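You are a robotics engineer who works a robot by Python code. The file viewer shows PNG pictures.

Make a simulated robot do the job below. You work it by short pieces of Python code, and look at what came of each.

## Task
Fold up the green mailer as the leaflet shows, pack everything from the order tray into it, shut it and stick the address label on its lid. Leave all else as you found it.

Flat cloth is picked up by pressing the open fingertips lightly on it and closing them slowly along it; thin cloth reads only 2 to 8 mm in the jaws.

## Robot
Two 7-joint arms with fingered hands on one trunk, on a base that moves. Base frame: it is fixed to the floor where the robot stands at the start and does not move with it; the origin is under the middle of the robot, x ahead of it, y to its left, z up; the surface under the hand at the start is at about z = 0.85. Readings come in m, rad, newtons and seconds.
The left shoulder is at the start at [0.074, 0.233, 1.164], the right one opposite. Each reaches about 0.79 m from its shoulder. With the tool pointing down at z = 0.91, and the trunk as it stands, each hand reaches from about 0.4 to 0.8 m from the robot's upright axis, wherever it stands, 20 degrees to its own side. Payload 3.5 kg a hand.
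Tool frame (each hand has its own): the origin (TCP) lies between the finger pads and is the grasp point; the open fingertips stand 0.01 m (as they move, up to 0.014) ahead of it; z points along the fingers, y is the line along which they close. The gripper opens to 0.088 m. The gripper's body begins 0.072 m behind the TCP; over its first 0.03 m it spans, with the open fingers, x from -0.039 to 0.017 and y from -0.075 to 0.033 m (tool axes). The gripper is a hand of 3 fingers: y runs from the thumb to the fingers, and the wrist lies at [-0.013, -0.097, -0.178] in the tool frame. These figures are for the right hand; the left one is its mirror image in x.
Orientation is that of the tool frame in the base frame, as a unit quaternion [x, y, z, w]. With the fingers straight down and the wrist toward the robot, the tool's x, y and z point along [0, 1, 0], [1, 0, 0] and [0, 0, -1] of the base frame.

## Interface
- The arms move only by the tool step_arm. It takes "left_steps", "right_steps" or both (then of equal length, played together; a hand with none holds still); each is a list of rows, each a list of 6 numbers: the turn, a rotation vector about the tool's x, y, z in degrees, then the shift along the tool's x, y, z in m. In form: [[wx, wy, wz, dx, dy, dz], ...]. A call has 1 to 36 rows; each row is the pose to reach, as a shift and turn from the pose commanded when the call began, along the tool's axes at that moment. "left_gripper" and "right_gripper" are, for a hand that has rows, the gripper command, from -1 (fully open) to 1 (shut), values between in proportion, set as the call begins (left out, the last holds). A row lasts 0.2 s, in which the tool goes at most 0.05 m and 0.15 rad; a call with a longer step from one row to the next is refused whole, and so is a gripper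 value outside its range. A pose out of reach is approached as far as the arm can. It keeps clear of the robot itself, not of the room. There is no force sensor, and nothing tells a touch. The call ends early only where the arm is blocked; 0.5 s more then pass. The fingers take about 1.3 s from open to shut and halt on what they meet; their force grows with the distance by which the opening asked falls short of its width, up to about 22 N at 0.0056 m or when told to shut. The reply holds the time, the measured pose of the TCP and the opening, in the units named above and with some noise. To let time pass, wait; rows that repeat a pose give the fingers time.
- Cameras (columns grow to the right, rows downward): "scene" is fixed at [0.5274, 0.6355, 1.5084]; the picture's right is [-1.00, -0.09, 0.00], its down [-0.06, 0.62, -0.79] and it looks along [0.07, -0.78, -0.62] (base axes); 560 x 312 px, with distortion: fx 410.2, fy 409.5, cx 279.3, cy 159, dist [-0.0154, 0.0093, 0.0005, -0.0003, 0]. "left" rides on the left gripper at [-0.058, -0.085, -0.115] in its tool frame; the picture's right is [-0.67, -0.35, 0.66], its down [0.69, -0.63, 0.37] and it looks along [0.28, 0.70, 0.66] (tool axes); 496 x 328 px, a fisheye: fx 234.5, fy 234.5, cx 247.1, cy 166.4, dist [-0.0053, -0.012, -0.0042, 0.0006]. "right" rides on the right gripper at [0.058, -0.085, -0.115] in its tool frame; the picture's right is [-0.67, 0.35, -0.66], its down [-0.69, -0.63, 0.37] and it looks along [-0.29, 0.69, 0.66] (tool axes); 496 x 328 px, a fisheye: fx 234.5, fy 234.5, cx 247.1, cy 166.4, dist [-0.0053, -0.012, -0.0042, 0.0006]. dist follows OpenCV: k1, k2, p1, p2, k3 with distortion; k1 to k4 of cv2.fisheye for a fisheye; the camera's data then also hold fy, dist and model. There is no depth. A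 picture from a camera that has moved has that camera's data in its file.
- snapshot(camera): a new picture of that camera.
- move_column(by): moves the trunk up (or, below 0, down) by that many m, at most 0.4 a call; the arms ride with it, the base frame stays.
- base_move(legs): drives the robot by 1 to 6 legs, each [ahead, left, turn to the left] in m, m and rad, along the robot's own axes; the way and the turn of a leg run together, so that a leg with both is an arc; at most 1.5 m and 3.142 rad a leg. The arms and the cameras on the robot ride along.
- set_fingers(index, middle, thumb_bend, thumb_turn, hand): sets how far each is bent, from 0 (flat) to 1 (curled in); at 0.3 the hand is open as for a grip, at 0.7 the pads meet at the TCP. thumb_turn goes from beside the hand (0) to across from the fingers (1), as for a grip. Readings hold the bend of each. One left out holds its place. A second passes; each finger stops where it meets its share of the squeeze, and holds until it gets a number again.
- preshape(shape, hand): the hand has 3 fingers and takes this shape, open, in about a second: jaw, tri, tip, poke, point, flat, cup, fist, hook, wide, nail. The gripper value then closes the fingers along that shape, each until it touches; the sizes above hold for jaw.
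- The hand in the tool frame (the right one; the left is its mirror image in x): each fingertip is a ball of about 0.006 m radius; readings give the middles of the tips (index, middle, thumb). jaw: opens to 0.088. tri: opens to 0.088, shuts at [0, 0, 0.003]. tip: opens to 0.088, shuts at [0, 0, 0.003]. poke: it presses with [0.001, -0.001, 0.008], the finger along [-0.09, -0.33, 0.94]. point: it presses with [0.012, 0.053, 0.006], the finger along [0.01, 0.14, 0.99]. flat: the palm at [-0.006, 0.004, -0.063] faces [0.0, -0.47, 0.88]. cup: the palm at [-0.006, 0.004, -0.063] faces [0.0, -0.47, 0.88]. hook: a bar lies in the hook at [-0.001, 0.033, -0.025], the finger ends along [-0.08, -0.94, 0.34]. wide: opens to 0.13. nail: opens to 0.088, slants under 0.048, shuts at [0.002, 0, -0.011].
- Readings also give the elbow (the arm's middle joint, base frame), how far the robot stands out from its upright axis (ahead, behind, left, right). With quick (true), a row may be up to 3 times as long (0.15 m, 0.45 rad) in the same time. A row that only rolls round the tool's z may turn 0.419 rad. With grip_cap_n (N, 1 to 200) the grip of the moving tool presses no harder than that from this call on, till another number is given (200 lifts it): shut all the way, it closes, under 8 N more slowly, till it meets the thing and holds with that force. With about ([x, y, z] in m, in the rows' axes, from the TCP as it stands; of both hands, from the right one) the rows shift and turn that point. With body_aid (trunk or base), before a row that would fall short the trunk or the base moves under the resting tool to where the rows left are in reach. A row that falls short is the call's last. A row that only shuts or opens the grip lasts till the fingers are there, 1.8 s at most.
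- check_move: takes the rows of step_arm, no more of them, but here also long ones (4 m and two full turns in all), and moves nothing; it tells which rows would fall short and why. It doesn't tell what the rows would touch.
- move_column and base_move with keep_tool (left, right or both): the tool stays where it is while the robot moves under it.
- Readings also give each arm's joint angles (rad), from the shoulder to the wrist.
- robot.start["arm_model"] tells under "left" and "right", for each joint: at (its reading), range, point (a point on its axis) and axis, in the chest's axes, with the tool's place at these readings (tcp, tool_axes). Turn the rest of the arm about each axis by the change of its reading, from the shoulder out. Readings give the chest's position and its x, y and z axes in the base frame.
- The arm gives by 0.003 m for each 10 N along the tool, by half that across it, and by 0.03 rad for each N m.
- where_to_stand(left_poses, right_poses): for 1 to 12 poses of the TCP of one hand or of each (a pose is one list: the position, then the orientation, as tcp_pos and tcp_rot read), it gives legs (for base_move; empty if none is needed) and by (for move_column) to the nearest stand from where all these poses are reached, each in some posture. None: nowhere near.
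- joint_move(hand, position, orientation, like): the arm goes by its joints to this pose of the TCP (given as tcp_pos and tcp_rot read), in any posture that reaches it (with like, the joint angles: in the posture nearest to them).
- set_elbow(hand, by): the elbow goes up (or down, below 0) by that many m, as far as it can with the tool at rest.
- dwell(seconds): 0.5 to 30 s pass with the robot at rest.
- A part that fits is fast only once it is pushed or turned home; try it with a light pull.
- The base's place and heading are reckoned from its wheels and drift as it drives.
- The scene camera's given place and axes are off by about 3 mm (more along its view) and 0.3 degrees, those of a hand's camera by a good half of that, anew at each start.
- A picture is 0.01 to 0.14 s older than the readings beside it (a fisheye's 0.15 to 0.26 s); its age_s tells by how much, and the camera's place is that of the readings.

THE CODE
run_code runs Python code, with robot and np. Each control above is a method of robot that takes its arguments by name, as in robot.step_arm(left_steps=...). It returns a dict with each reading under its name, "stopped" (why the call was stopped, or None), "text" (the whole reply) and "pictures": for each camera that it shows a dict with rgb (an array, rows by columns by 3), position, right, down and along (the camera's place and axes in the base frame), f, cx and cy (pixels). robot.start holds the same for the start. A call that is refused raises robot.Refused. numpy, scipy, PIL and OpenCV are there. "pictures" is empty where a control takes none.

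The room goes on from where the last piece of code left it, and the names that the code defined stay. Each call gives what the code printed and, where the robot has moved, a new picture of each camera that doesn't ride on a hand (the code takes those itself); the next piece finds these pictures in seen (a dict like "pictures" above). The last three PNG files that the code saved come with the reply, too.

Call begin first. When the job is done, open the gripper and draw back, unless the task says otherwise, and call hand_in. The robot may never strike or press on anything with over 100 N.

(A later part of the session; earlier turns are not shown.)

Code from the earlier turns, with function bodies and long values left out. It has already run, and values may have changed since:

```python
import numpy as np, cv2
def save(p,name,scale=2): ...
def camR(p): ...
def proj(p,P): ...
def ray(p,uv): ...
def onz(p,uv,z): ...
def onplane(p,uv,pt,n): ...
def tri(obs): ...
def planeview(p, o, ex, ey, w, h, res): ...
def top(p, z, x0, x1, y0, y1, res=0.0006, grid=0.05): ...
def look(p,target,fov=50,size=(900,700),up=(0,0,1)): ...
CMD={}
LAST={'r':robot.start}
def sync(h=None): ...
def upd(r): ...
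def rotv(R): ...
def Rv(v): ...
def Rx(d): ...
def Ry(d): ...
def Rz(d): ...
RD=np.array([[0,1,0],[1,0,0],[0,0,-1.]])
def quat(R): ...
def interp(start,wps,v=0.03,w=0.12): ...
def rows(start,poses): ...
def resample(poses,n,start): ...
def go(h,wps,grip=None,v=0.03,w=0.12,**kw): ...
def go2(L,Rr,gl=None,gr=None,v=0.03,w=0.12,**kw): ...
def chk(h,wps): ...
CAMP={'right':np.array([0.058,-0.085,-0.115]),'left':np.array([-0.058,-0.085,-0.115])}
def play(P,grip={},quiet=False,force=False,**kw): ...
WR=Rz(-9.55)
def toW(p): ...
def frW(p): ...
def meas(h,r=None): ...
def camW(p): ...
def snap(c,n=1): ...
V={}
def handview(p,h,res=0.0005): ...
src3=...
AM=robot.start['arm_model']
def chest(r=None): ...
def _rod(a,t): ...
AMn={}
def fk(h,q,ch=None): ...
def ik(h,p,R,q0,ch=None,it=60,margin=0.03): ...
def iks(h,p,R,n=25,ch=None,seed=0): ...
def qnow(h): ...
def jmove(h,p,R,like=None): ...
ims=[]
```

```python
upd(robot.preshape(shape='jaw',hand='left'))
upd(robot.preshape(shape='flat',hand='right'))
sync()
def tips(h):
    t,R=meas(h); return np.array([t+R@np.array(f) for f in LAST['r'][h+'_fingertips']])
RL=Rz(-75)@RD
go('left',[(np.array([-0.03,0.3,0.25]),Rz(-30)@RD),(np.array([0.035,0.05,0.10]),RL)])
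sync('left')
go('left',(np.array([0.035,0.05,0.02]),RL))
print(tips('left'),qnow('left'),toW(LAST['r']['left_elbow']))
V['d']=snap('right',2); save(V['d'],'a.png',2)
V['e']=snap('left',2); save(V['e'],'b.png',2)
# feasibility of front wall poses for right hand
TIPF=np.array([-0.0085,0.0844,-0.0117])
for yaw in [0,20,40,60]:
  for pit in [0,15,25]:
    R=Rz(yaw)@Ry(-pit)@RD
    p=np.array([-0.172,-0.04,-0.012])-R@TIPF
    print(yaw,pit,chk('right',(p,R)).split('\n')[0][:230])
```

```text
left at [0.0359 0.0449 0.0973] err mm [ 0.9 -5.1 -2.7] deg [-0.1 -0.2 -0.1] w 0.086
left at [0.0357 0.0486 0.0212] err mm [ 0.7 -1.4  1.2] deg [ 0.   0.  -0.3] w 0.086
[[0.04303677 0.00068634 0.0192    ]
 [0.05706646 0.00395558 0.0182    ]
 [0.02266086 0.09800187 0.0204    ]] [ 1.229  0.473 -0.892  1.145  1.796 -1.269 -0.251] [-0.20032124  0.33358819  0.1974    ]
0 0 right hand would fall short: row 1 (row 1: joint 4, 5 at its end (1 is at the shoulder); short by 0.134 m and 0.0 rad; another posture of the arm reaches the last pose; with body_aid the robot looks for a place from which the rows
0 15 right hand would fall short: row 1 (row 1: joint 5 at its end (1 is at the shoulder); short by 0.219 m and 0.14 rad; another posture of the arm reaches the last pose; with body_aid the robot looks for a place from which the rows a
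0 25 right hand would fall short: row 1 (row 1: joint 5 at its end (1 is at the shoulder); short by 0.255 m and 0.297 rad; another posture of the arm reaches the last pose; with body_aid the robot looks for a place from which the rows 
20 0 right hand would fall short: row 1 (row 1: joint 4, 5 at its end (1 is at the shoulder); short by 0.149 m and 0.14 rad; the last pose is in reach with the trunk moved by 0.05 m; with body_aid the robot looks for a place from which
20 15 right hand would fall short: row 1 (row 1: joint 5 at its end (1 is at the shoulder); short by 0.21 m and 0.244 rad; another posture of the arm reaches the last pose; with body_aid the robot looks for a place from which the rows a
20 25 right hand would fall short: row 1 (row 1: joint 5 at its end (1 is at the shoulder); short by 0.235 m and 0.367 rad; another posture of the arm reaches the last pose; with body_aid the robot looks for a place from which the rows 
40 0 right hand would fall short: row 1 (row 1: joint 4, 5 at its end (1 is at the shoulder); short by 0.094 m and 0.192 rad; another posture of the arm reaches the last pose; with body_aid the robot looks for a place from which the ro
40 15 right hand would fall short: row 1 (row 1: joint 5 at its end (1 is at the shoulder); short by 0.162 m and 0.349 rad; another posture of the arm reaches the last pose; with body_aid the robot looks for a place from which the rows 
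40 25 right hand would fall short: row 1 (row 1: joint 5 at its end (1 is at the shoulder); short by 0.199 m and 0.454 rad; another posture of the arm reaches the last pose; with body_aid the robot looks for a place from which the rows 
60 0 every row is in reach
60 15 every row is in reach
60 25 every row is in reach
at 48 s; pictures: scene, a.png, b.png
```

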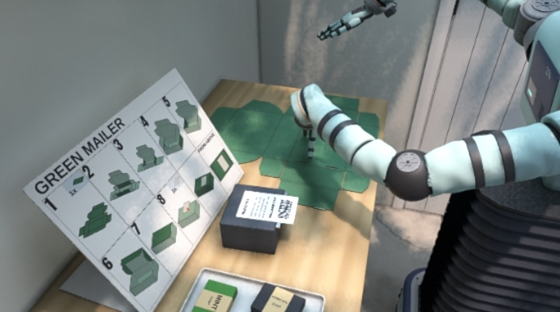

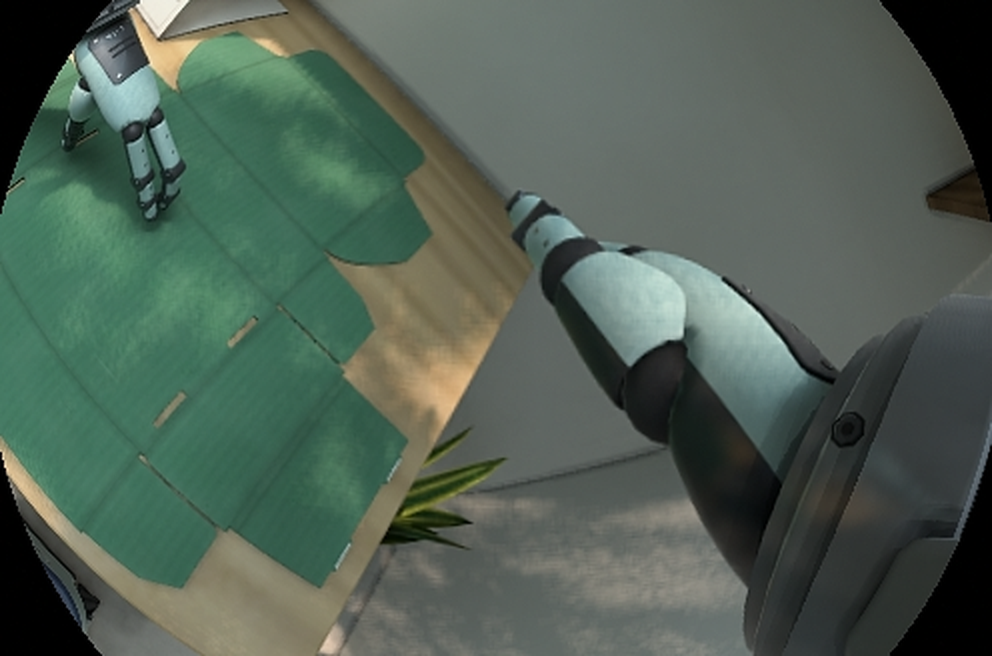

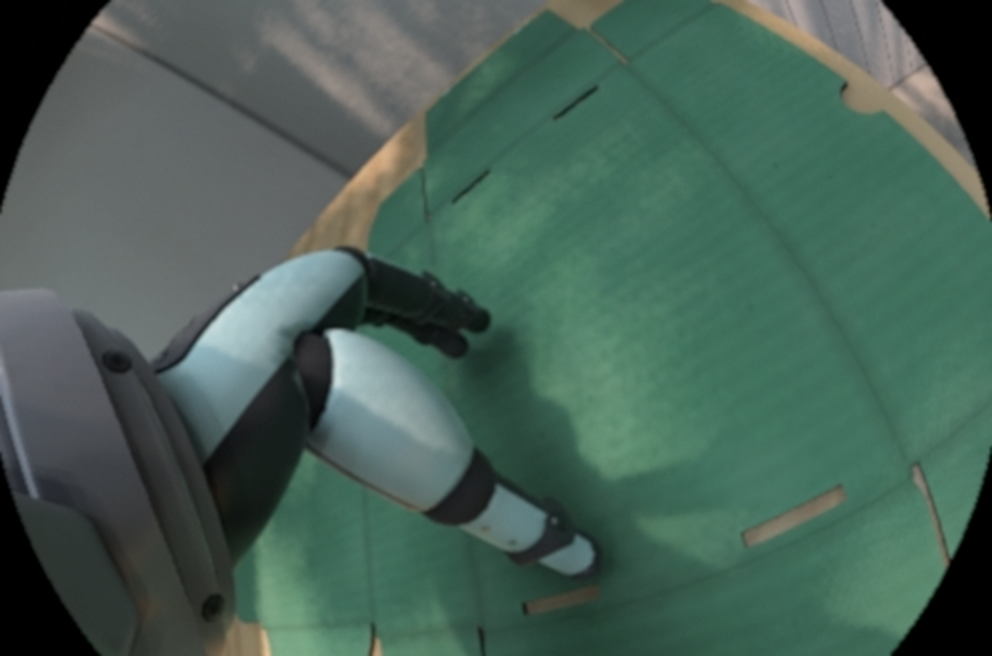

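```python
np.set_printoptions(precision=3,suppress=True,linewidth=160)
def show(h,p,R,n=40,ch=None):
    s=iks(h,p,R,n,ch); s.sort(key=lambda a:(np.sign(a[0][5]),a[1][3][2]))
    last=None
    for q,pts in s:
        key=(np.sign(q[5]),round(pts[3][2]/0.06),np.sign(q[2]))
        if key!=last: print('   ',q.round(2),'elbow',pts[3].round(2))
        last=key
for nm,p,R in [('RD',[0,-0.1,0.05],RD),('front',np.array([-0.172,-0.04,-0.012])-Rz(30)@Ry(-15)@RD@TIPF,Rz(30)@Ry(-15)@RD),('side',[0,-0.13,0.03],Rz(90)@RD),('back',[0.1,-0.13,0.03],Rz(150)@RD)]:
    print(nm); show('right',p,R)
```

```text
RD
    [ 0.68  0.1  -0.11  1.83  0.72 -2.11  1.02] elbow [-0.31 -0.2   0.05]
    [ 0.69 -0.22  0.16  1.83  0.4  -2.04  0.65] elbow [-0.33 -0.11  0.06]
    [ 0.7   0.2  -0.19  1.83  0.81 -2.11  1.13] elbow [-0.3  -0.22  0.06]
    [ 0.72 -0.33  0.26  1.83  0.28 -1.99  0.51] elbow [-0.33 -0.08  0.07]
    [ 0.73  0.32 -0.29  1.83  0.9  -2.08  1.24] elbow [-0.29 -0.25  0.07]
    [ 1.28  0.94 -1.21  1.86  1.2  -1.49  1.74] elbow [-0.23 -0.36  0.26]
    [ 2.1   0.78 -2.33  1.85  1.1  -0.75  2.15] elbow [-0.21 -0.27  0.44]
    [ 2.23  0.64 -2.53  1.84  0.99 -0.57  2.33] elbow [-0.21 -0.22  0.47]
    [ 0.68 -0.16  0.1   1.83  2.21  2.07  2.47] elbow [-0.32 -0.13  0.05]
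    [ 1.27  0.94 -1.2   1.86 -2.82  1.5  -2.28] elbow [-0.23 -0.36  0.26]
    [ 2.01  0.85 -2.19  1.85 -2.45  0.86 -1.53] elbow [-0.21 -0.29  0.42]
front
    [-0.39  0.07 -0.32  2.46  0.59 -1.28 -0.01] elbow [-0.63 -0.2   0.02]
    [-0.47 -0.2  -0.23  2.46  0.68 -1.37 -0.28] elbow [-0.64 -0.13  0.04]
    [ 1.57  0.73 -2.45  2.48  0.16 -1.74  2.8 ] elbow [-0.2  -0.3   0.29]
    [-0.01  0.78 -0.74  2.48  2.77  1.17 -2.84] elbow [-0.51 -0.39  0.07]
    [ 1.63  0.66 -2.5   2.48  2.22  1.79 -1.36] elbow [-0.19 -0.28  0.29]
side
    [ 0.9   0.19  0.23  1.28  1.8  -2.55 -0.27] elbow [-0.26 -0.22  0.1 ]
    [ 1.15  0.89 -0.96  1.3   2.28 -1.41 -0.7 ] elbow [-0.24 -0.36  0.23]
    [ 1.61  0.96 -1.8   1.3   2.83 -0.99 -1.15] elbow [-0.22 -0.35  0.33]
    [ 1.96 -0.05  2.52  1.29 -0.83 -1.84 -1.85] elbow [-0.2  -0.08  0.34]
    [ 1.9   0.82 -2.36  1.29 -2.82 -0.9  -1.58] elbow [-0.2  -0.3   0.39]
    [ 1.94  0.77 -2.47  1.29 -2.66 -0.92 -1.68] elbow [-0.2  -0.28  0.39]
    [ 0.88  0.4  -0.06  1.28 -2.83  2.22  1.2 ] elbow [-0.26 -0.27  0.12]
    [ 0.99  0.73 -0.58  1.29 -2.08  1.71  1.55] elbow [-0.25 -0.34  0.18]
    [ 1.38 -0.28  1.39  1.3   1.38  2.81 -0.17] elbow [-0.23 -0.07  0.19]
    [ 1.08  0.83 -0.81  1.29 -1.83  1.53  1.61] elbow [-0.24 -0.36  0.21]
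    [ 1.15  0.89 -0.97  1.3  -1.67  1.41  1.63] elbow [-0.24 -0.36  0.23]
    [ 1.55  0.97 -1.68  1.3  -0.97  1.04  1.52] elbow [-0.22 -0.35  0.32]
    [ 1.75  0.92 -2.06  1.3  -0.54  0.92  1.32] elbow [-0.21 -0.33  0.36]
back
at 48 s; pictures: none, as the robot has not moved
```

```python
go('left',(np.array([0.035,0.12,0.15]),RL))
go('right',(np.array([-0.03,-0.25,0.25]),RD))
r=upd(robot.base_move(legs=[[-0.08,0,0]])); print(r['robot x, y, heading'],r['stopped'])
upd(robot.dwell(seconds=0.5)); sync()
p,R=CMD['right']
s=[x for x in iks('right',p,RD,60) if x[0][5]<0 and x[0][2]<0]; s.sort(key=lambda a:abs(a[1][3][2]-0.3)); print(s[0][0],s[0][1][3])
jmove('right',p,RD,s[0][0])
for yaw in [0,20,40,60]:
  for pit in [0,15,25]:
    R=Rz(yaw)@Ry(-pit)@RD
    p=np.array([-0.172,-0.04,-0.012])-R@TIPF
    print(yaw,pit,chk('right',(p,R)).split('\n')[0][:200])
```

```text
left at [0.037 0.122 0.152] err mm [2.2 1.6 2. ] deg [ 0.  -0.1 -0.2] w 0.086
right at [-0.03  -0.253  0.251] err mm [-0.3 -3.3  0.8] deg [ 0.1 -0.1 -0.3] w 0.0002
[-0.1261, -0.1439, -0.171] None
[ 1.139  1.331 -0.503  1.931  1.824 -1.854  1.369] [-0.398 -0.448  0.313]
right at [-0.11  -0.256  0.252] q [ 1.168  1.377 -0.552  1.948  1.833 -1.803  1.367]
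0 0 every row is in reach
0 15 every row is in reach
0 25 every row is in reach
20 0 every row is in reach
20 15 every row is in reach
20 25 every row is in reach
40 0 every row is in reach
40 15 every row is in reach
40 25 every row is in reach
60 0 every row is in reach
60 15 every row is in reach
60 25 every row is in reach
at 58 s; pictures: scene
```

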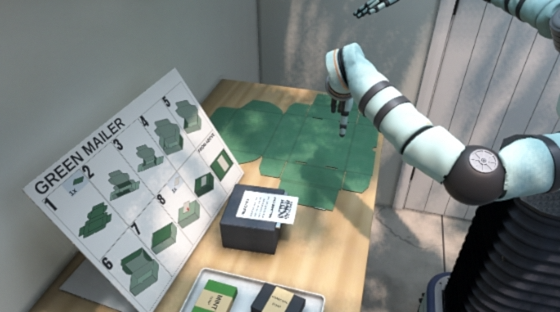

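```python
go('left',(np.array([0.035,0.05,0.06]),RL)); upd(robot.dwell(seconds=0.5)); sync('left')
go('left',(np.array([0.035,0.05,0.02]),RL))
for z in [0.016,0.013,0.011,0.0095,0.008,0.007]:
    r=go('left',(np.array([0.035,0.05,z]),RL),quiet=True)
    print(z,meas('left')[0]*1000,r['left_bend'],r['left_fingertips'],tips('left')[:,2]*1000)
V['d']=snap('right',2); save(top(V['d'],0.0,-0.2,0.38,-0.32,0.32,0.0006),'b.png',1)
```

```text
Traceback (most recent call last):
  File "code15", line 2, in <module>
    go('left',(np.array([0.035,0.05,0.06]),RL)); upd(robot.dwell(seconds=0.5)); sync('left')
    ~~^^^^^^^^^^^^^^^^^^^^^^^^^^^^^^^^^^^^^^^^^
  File "code6", line 14, in play
    raise RuntimeError('CHECK: '+t)
RuntimeError: CHECK: left hand would fall short: row 5 (row 5: the arm is stretched; short by 0.006 m and 0.0 rad; the last pose is in reach with the trunk moved by -0.15 m; with body_aid the robot looks for a place from which the rows are in reach)
left fingertips at the last pose, as now bent (base frame): [[0.532, -0.297, 0.908], [0.546, -0.295, 0.907], [0.528, -0.197, 0.909]]
at 58 s; pictures: scene
```

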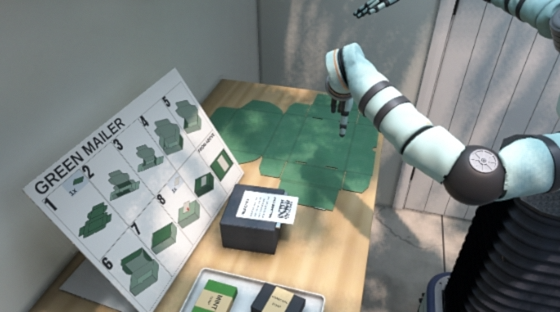

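```python
r=upd(robot.base_move(legs=[[0.04,0,0]])); print(r['robot x, y, heading'],r['stopped'])
upd(robot.dwell(seconds=0.5)); sync()
RL=Rz(-70)@RD
print(chk('right',(np.array([-0.172,-0.04,-0.012])-Rz(25)@Ry(-15)@RD@TIPF,Rz(25)@Ry(-15)@RD)))
go('left',(np.array([0.025,0.05,0.06]),RL)); upd(robot.dwell(seconds=0.5)); sync('left')
go('left',(np.array([0.025,0.05,0.02]),RL))
for z in [0.016,0.013,0.011,0.0095,0.008,0.007]:
    r=go('left',(np.array([0.025,0.05,z]),RL),quiet=True)
    print(z,meas('left')[0]*1000,r['left_bend'],r['left_fingertips'],tips('left')[:,2]*1000)
V['d']=snap('right',2); save(top(V['d'],0.0,-0.2,0.38,-0.32,0.32,0.0006),'b.png',1)
```

```text
[-0.0876, -0.1482, -0.169] None
every row is in reach
right fingertips at the last pose, as now bent (base frame): [[0.301, -0.286, 0.842], [0.317, -0.3, 0.845], [0.26, -0.271, 0.856]]
left at [0.026 0.049 0.059] err mm [ 0.8 -1.2 -0.8] deg [ 0.  -0.1 -0. ] w 0.086
left at [0.024 0.049 0.021] err mm [-0.6 -1.4  1.1] deg [ 0.1 -0.2 -0. ] w 0.086
0.016 [24.456 47.516 15.6  ] [0.31, 0.3, 0.3, 0.97] [[-0.0051, 0.0482, 0.002], [0.0093, 0.0486, 0.003], [-0.0001, -0.0511, 0.0008]] [13.606 12.491 14.838]
0.013 [24.388 48.519 13.8  ] [0.31, 0.3, 0.3, 0.97] [[-0.0051, 0.0482, 0.002], [0.0093, 0.0486, 0.003], [-0.0001, -0.0511, 0.0008]] [11.804 10.718 13.029]
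0.011 [23.681 49.109 12.8  ] [0.31, 0.3, 0.3, 0.97] [[-0.0051, 0.0482, 0.002], [0.0093, 0.0486, 0.003], [-0.0001, -0.0511, 0.0008]] [10.901  9.813 11.927]
0.0095 [23.204 48.928 12.5  ] [0.31, 0.3, 0.3, 0.97] [[-0.0051, 0.0482, 0.002], [0.0103, 0.0501, 0.0028], [-0.0001, -0.0511, 0.0008]] [10.794  9.935 11.414]
0.008 [22.958 48.582 12.4  ] [0.31, 0.3, 0.3, 0.97] [[-0.0051, 0.0482, 0.002], [0.0089, 0.0509, 0.0035], [-0.0007, -0.0503, 0.0014]] [10.887  9.345 10.521]
0.007 [22.58  48.417 12.6  ] [0.31, 0.3, 0.3, 0.97] [[-0.0051, 0.0482, 0.002], [0.0089, 0.0509, 0.0035], [-0.0007, -0.0503, 0.0014]] [11.183  9.671 10.611]
at 66 s; pictures: scene, b.png
```

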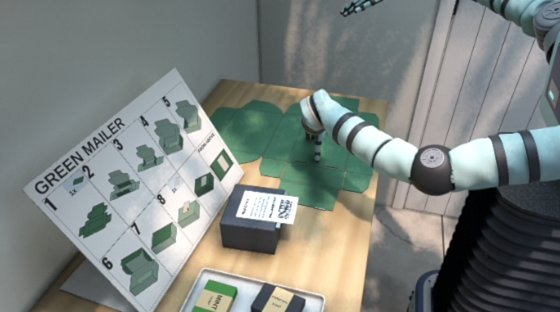

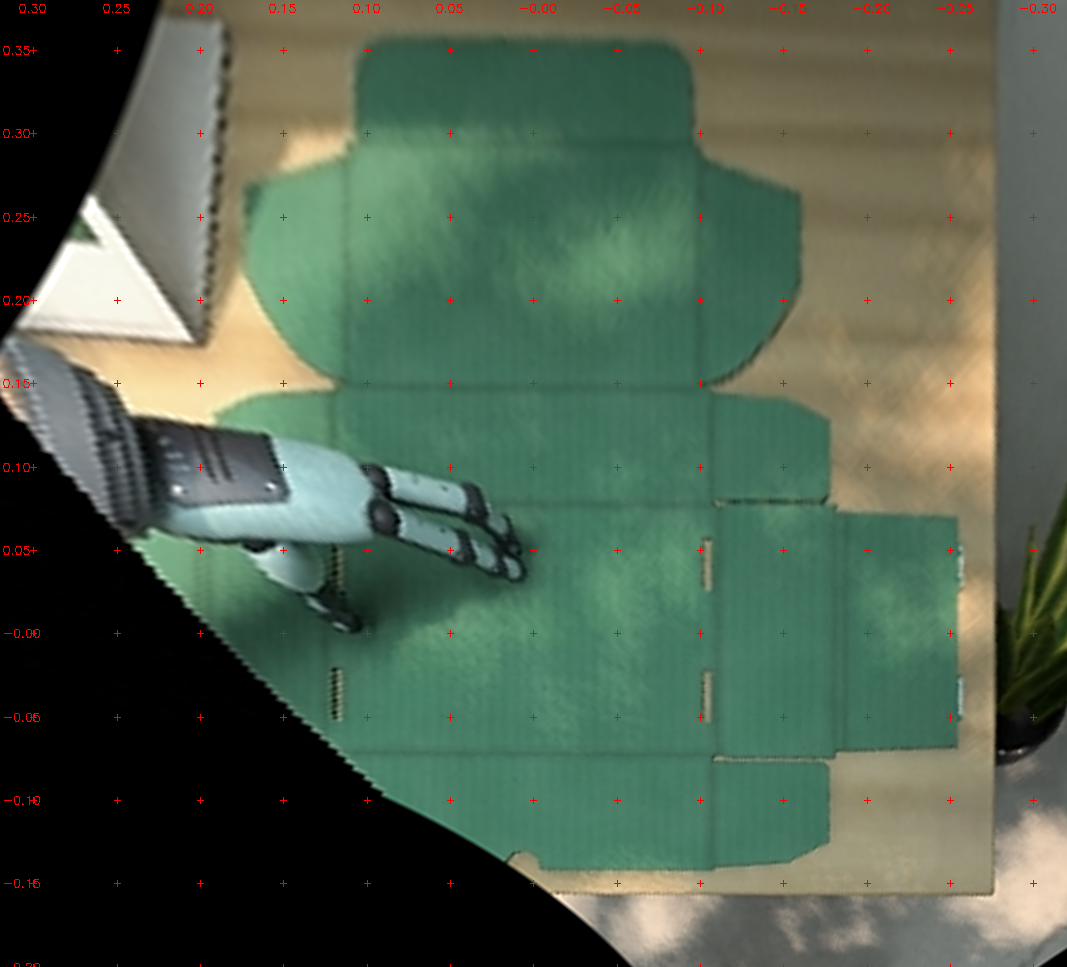

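```python
go('left',(np.array([0.025,0.05,0.0095]),RL))
go('left',(np.array([-0.012,0.05,0.0095]),RL),v=0.005)
V['d']=snap('right',2); save(top(V['d'],0.0,-0.2,0.38,-0.32,0.32,0.0006),'b.png',1)
```

```text
left at [0.024 0.05  0.012] err mm [-1.4 -0.2  2.5] deg [-0.5 -0.   0.2] w 0.0863
left at [-0.014  0.049  0.012] err mm [-1.8 -1.1  2.6] deg [-0.3  0.2  0.3] w 0.0862
at 69 s; pictures: scene, b.png
```

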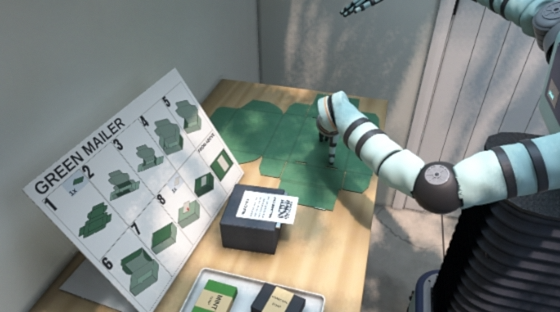

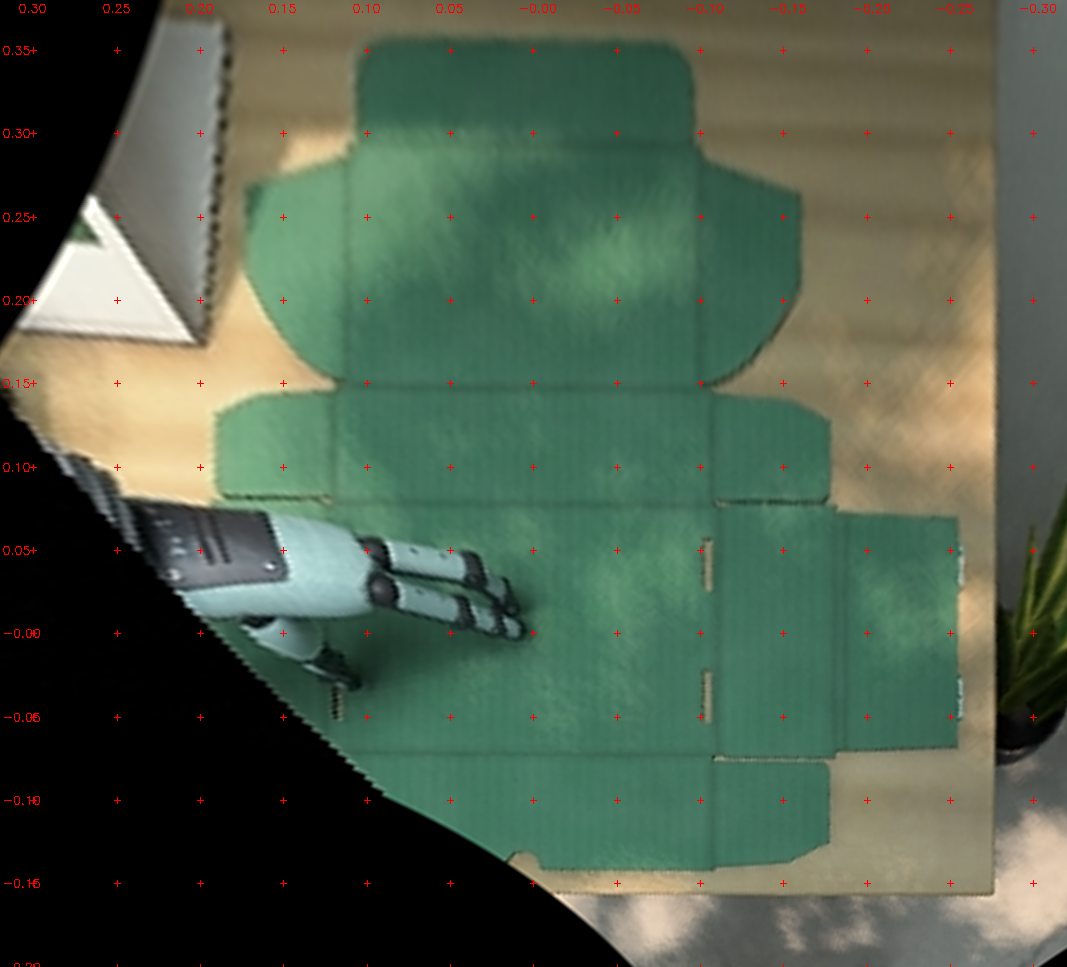

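```python
go('left',(np.array([0.02,0.03,0.04]),RL))
r=upd(robot.preshape(shape='wide',hand='left')); print(r['left_bend'],r['left_fingertips'],r['left_grip_width'])
sync('left')
V['d']=snap('right',2); save(V['d'],'a.png',2)
save(handview(snap('scene',2),'left'),'b.png',1)
```

```text
left at [0.02  0.028 0.04 ] err mm [ 0.1 -2.   0.4] deg [-0.1  0.6 -0. ] w 0.0861
[0.15, 0.17, 0.0, 1.0] [[-0.0051, 0.0693, -0.0113], [0.0087, 0.0692, -0.01], [0.0001, -0.0691, -0.0123]] 0.1282
at 70 s; pictures: scene, a.png, b.png
```

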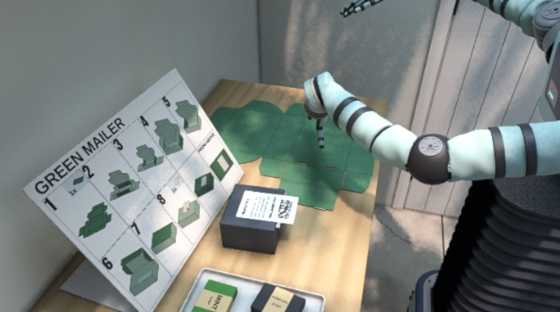

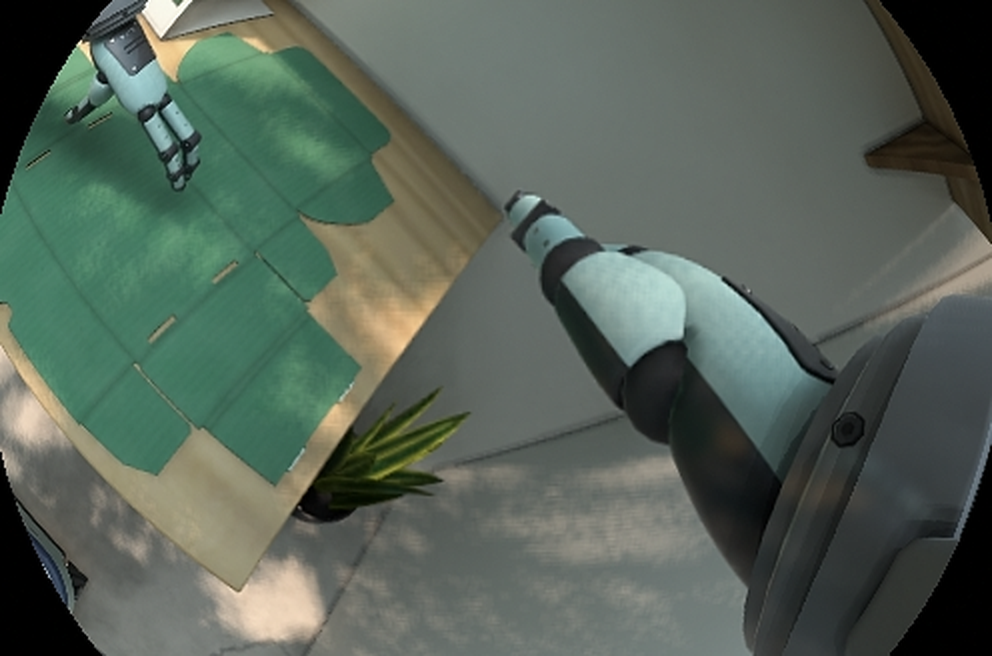

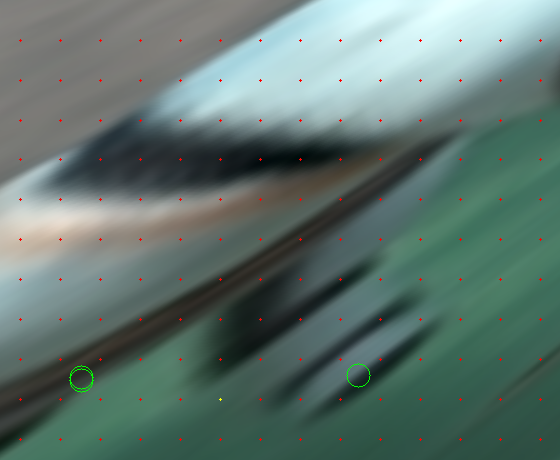

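```python
go('left',(np.array([0.022,0.03,0.006]),RL))
for z in [0.002,0.0,-0.002,-0.004,-0.006]:
    r=go('left',(np.array([0.022,0.03,z]),RL),quiet=True)
    print(z,meas('left')[0]*1000,r['left_bend'],tips('left')[:,2]*1000)
go('left',(np.array([-0.014,0.03,-0.006]),RL),v=0.005)
V['d']=snap('right',2); save(top(V['d'],0.0,-0.2,0.38,-0.32,0.32,0.0006),'b.png',1)
```

```text
left at [0.021 0.03  0.007] err mm [-0.7 -0.4  1.4] deg [ 0.  -0.1 -0. ] w 0.1297
0.002 [20.371 30.807  3.2  ] [0.13, 0.15, 0.0, 1.0] [14.703 13.93  16.085]
0.0 [19.27  30.723 -0.1  ] [0.13, 0.15, 0.0, 1.0] [11.403 10.63  12.785]
-0.002 [20.438 30.412 -1.3  ] [0.13, 0.15, 0.0, 1.0] [10.203  9.43  11.585]
-0.004 [19.485 30.049 -1.2  ] [0.13, 0.15, 0.0, 1.0] [10.303  9.53  11.685]
-0.006 [20.06  30.247 -3.4  ] [0.13, 0.15, 0.0, 1.0] [8.243 8.269 9.343]
left at [-0.015  0.029 -0.004] err mm [-1.3 -1.   2.2] deg [-0.3 -0.3  0.1] w 0.1297
at 76 s; pictures: scene, b.png
```

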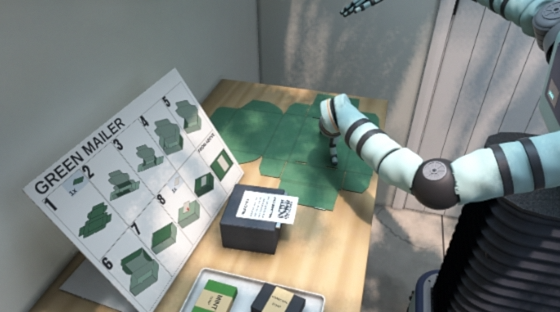

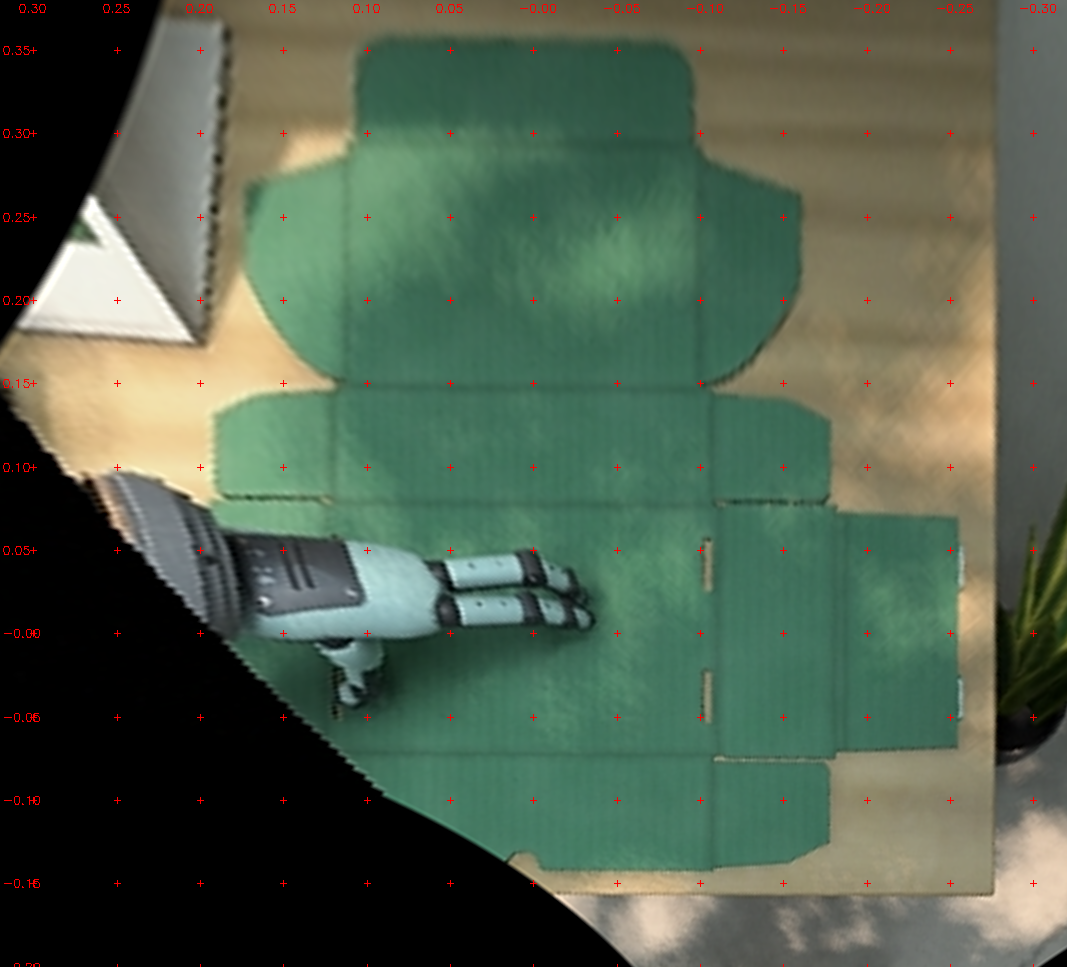

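```python
go('left',(np.array([-0.014,0.05,0.12]),RL))
upd(robot.preshape(shape='nail',hand='left')); sync()
Lp=np.array([-0.03,0.06,0.17]); LR=Rx(-80)@RD
print(chk('left',(Lp,LR)))
go('left',(Lp,LR),grip=0.1)
sync()
cam=Lp+np.array([-0.03,-0.015,0.08])
Rp=cam-RD@CAMP['right']; print(Rp)
go('right',[(Rp+[0,-0.08,0.03],RD),(Rp,RD)])
V['n']=snap('right',3); save(V['n'],'a.png',2)
t,R=meas('left'); res=0.0001
im=planeview(V['n'],t+R@np.array([0,0.06,-0.05]),-R[:,1],R[:,2],0.125,0.065,res).copy()
for f in LAST['r']['left_fingertips']: cv2.circle(im,(int((0.06-f[1])/res),int((f[2]+0.05)/res)),60,(0,255,0),1)
cv2.line(im,(0,500),(1250,500),(255,0,0),1)
save(im,'b.png',1); print(LAST['r']['left_fingertips'],LAST['r']['left_bend'])
```

```text
left at [-0.017  0.052  0.122] err mm [-3.   2.2  1.6] deg [ 0.2 -0.2 -0. ] w 0.1297
every row is in reach
left fingertips at the last pose, as now bent (base frame): [[0.518, -0.237, 1.019], [0.473, -0.188, 1.018], [0.418, -0.219, 1.02]]
left at [-0.032  0.061  0.169] err mm [-1.9  0.7 -0.7] deg [ 0.  -0.1  0.1] w 0.0404
[ 0.025 -0.013  0.135]
right at [ 0.024 -0.012  0.135] err mm [-1.   1.4  0.2] deg [ 0.  -0.2  0.1] w 0.0002
[[-0.0011, 0.0259, -0.0101], [0.0081, -0.0027, -0.0404], [0.0001, -0.0269, -0.0122]] [0.59, 0.93, 0.39, 1.0]
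at 84 s; pictures: scene, a.png, b.png
```

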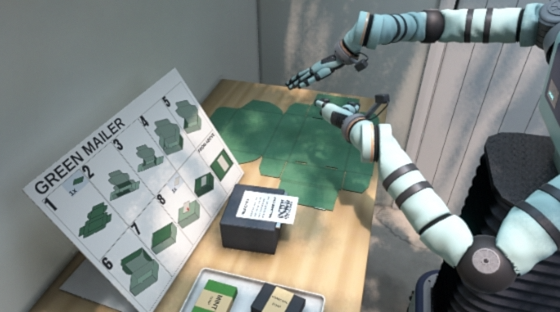

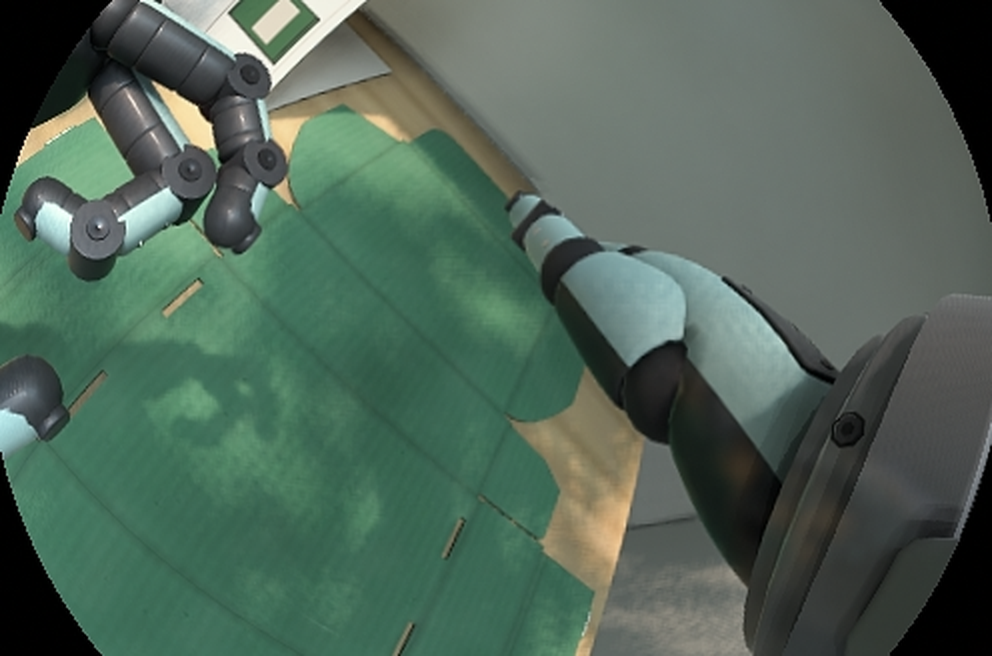

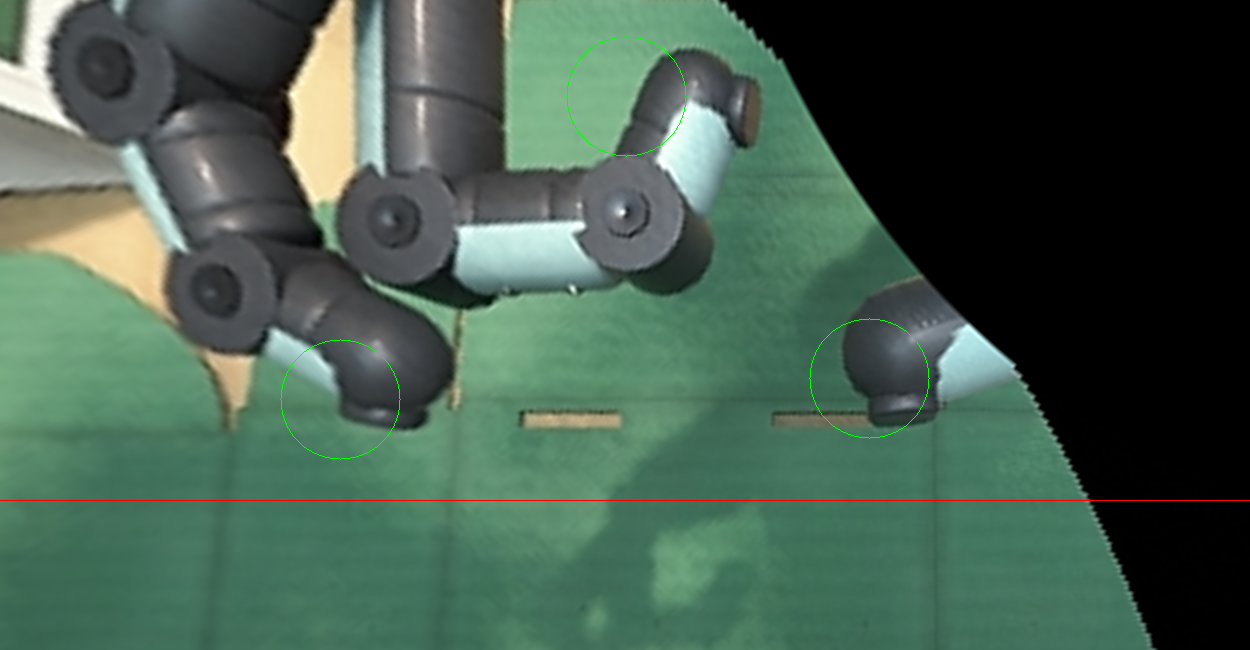

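```python
go('right',[(Rp+[0,-0.1,0.0],RD),(np.array([-0.10,-0.15,0.12]),RD)])
upd(robot.preshape(shape='wide',hand='left'))
go('left',[(np.array([0.0,0.05,0.12]),RL),(np.array([0.03,0.04,0.04]),RL)]); upd(robot.dwell(seconds=0.5)); sync('left')
go('left',(np.array([0.03,0.04,-0.0065]),RL),v=0.015)
upd(robot.preshape(shape='nail',hand='right'))
go('right',(np.array([-0.122,-0.06,0.04]),RD),grip=0.1)
r=upd(robot.set_fingers(index=0.0,hand='right')); print(r['right_fingertips'],r['right_bend'])
sync('right')
V['d']=snap('right',2); save(V['d'],'a.png',2); save(top(V['d'],0.002,-0.2,0.1,-0.2,0.2,0.0004,0.02),'b.png',1)
print(tips('right'))
```

```text
right at [-0.101 -0.146  0.121] err mm [-1.2  3.8  0.9] deg [ 0.1 -0.2  0.1] w 0.0002
left at [0.029 0.04  0.039] err mm [-1.  -0.3 -1.2] deg [-0.   0.1 -0. ] w 0.1298
left at [ 0.032  0.039 -0.004] err mm [ 2.4 -1.2  2. ] deg [-0.4 -0.1 -0. ] w 0.1299
right at [-0.121 -0.056  0.04 ] err mm [ 0.8  3.7 -0.2] deg [ 0.1 -0.1  0.2] w 0.04
[[0.0074, 0.0541, -0.0069], [-0.0075, -0.003, -0.0398], [0.0, -0.0276, -0.0107]] [0.3, 0.93, 0.38, 1.0]
[[-0.067 -0.049  0.047]
 [-0.124 -0.064  0.08 ]
 [-0.149 -0.057  0.05 ]]
at 98 s; pictures: scene, a.png, b.png
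```

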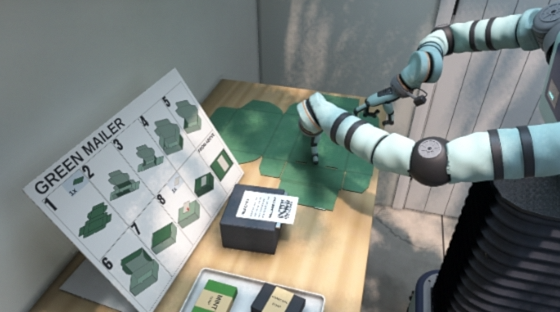

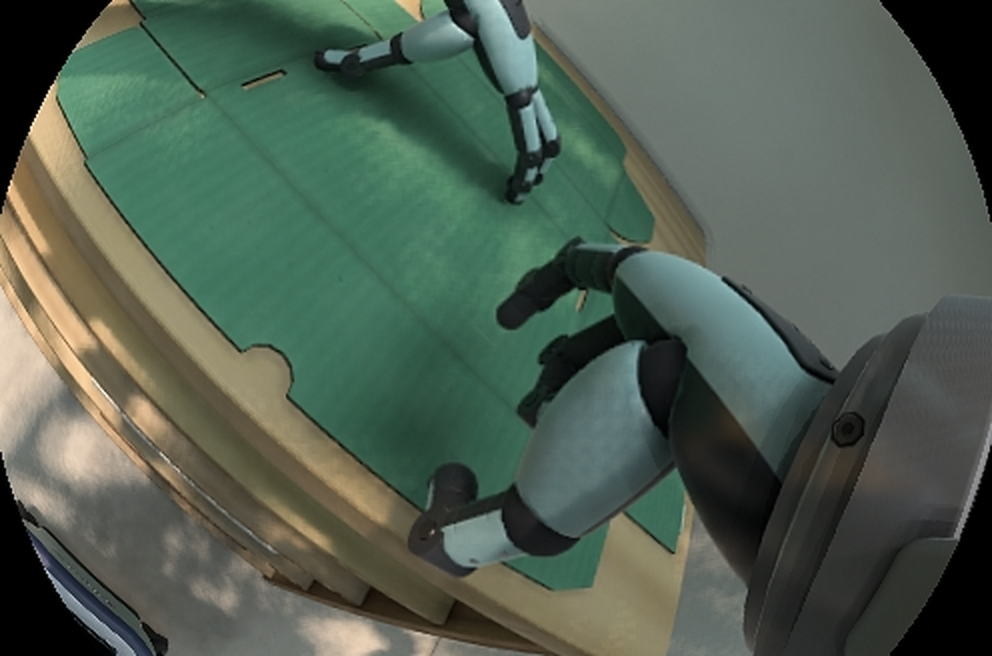

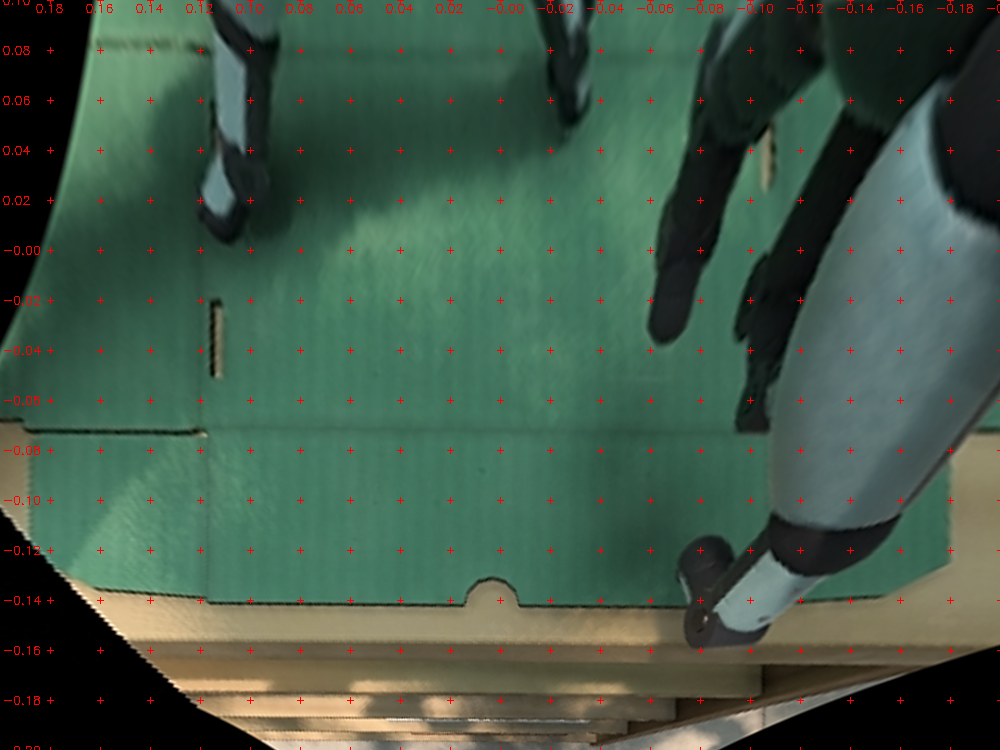

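```python
for i in range(2):
    r=upd(robot.set_fingers(index=0.0,hand='right')); print(r['right_fingertips'],r['right_bend'])
sync('right')
TH=np.array(r['right_fingertips'][2])
def tipgo(h,tipv,P,R,**kw): return go(h,(np.asarray(P)-R@tipv,R),**kw)
tipgo('right',TH,[-0.150,-0.057,0.016],RD)
for z in [0.012,0.010,0.008,0.0065]:
    r=tipgo('right',TH,[-0.150,-0.057,z],RD,quiet=True); print(z,tips('right')[2]*1000,r['right_fingertips'][2],meas('right')[0]-CMD['right'][0])
save(snap('right',2),'a.png',2)
```

```text
[[0.0099, 0.0781, -0.0179], [-0.0075, -0.003, -0.0398], [0.0, -0.0276, -0.0107]] [0.04, 0.93, 0.39, 1.0]
[[0.0097, 0.081, -0.021], [-0.0075, -0.003, -0.0398], [0.0, -0.0276, -0.0107]] [0.0, 0.93, 0.39, 0.97]
right at [-0.122 -0.057  0.006] err mm [ 0.7 -0.4  0.8] deg [ 0.1  0.1 -0.3] w 0.0929
0.012 [-149.968  -58.601   11.564] [0.0, -0.0276, -0.0107] [ 0.    -0.002 -0.   ]
0.01 [-149.196  -58.37    11.264] [0.0, -0.0276, -0.0107] [ 0.001 -0.001  0.001]
0.008 [-150.18   -59.752    8.764] [0.0, -0.0276, -0.0107] [-0.    -0.003  0.001]
0.0065 [-150.623  -60.131    6.964] [0.0, -0.0276, -0.0107] [-0.001 -0.003  0.001]
at 104 s; pictures: scene, a.png
```

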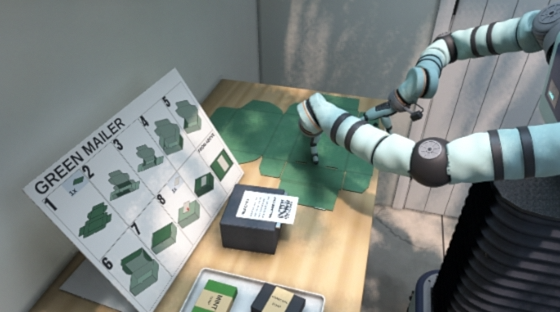

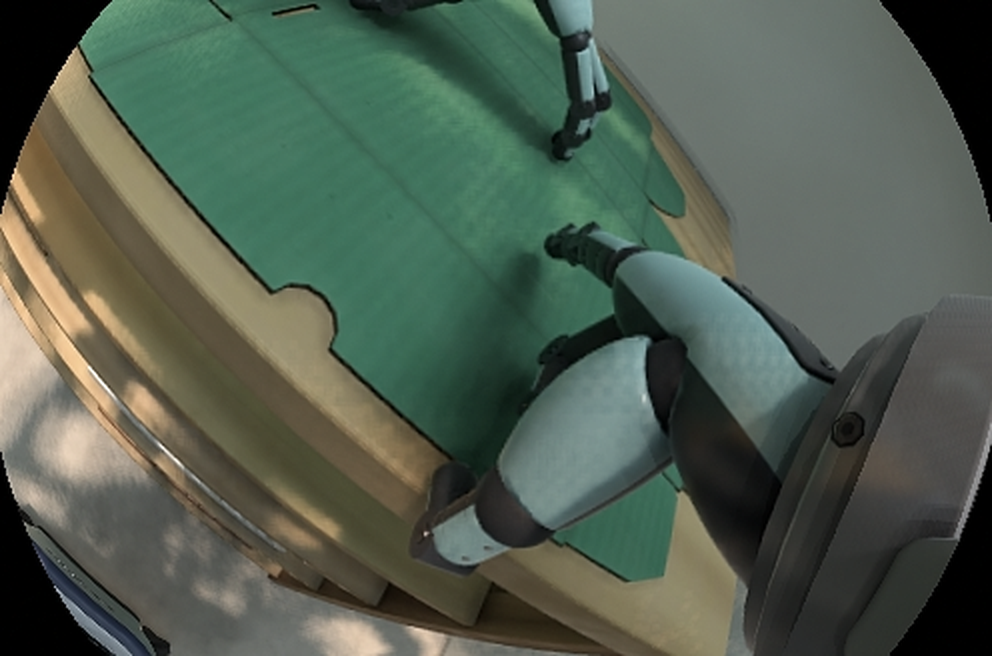

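```python
def tstat(h,i):
    return (tips(h)[i]*1000).round(1),LAST['r'][h+'_fingertips'][i],((meas(h)[0]-CMD[h][0])*1000).round(1),np.degrees(rotv(meas(h)[1]@CMD[h][1].T)).round(1)
for P in [[-0.150,-0.057,0.005],[-0.147,-0.057,0.005],[-0.145,-0.057,0.005],[-0.143,-0.057,0.005],[-0.141,-0.057,0.005]]:
    r=tipgo('right',TH,P,RD,quiet=True); print(P,tstat('right',2))
save(snap('right',2),'a.png',2)
for P in [[-0.141,-0.057,0.009],[-0.1405,-0.057,0.015],[-0.1395,-0.057,0.021]]:
    r=tipgo('right',TH,P,RD,quiet=True,v=0.002); print(P,tstat('right',2))
save(snap('right',2),'b.png',2)
```

```text
[-0.15, -0.057, 0.005] (array([-149.1,  -59.6,    7.3]), [0.0002, -0.0257, -0.011], array([-1. , -2.9,  2. ]), array([ 0.2, -0.1, -0.3]))
[-0.147, -0.057, 0.005] (array([-146.6,  -60. ,    5.3]), [-0.0004, -0.0269, -0.0105], array([-0.4, -2.7,  0.5]), array([ 0.1,  0.1, -0.2]))
[-0.145, -0.057, 0.005] (array([-145.8,  -59.1,    5.4]), [-0.0004, -0.0269, -0.0105], array([-1.5, -1.7,  0.6]), array([ 0.1,  0.1, -0.2]))
[-0.143, -0.057, 0.005] (array([-141.9,  -59.6,    7.3]), [0.0005, -0.0264, -0.0111], array([-0.1, -3.2,  1.9]), array([ 0.1,  0.1, -0.2]))
[-0.141, -0.057, 0.005] (array([-143.6,  -59.1,    7.8]), [0.0005, -0.0278, -0.0112], array([-2.4, -2.6,  2.3]), array([ 0.2,  0. , -0.2]))
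[-0.141, -0.057, 0.009] (array([-142.5,  -59.5,    9.7]), [0.0005, -0.0278, -0.0112], array([-1.3, -3.2,  0.2]), array([ 0.1,  0.1, -0.3]))
[-0.1405, -0.057, 0.015] (array([-140.5,  -57.7,   16.3]), [0.001, -0.0272, -0.0111], array([-0.4, -1.8,  0.9]), array([ 0.1, -0.1, -0.3]))
[-0.1395, -0.057, 0.021] (array([-140.3,  -57.1,   23.5]), [0.001, -0.0272, -0.0111], array([-1.2, -1.2,  2.1]), array([ 0.1, -0.1, -0.3]))
at 109 s; pictures: scene, a.png, b.png
```

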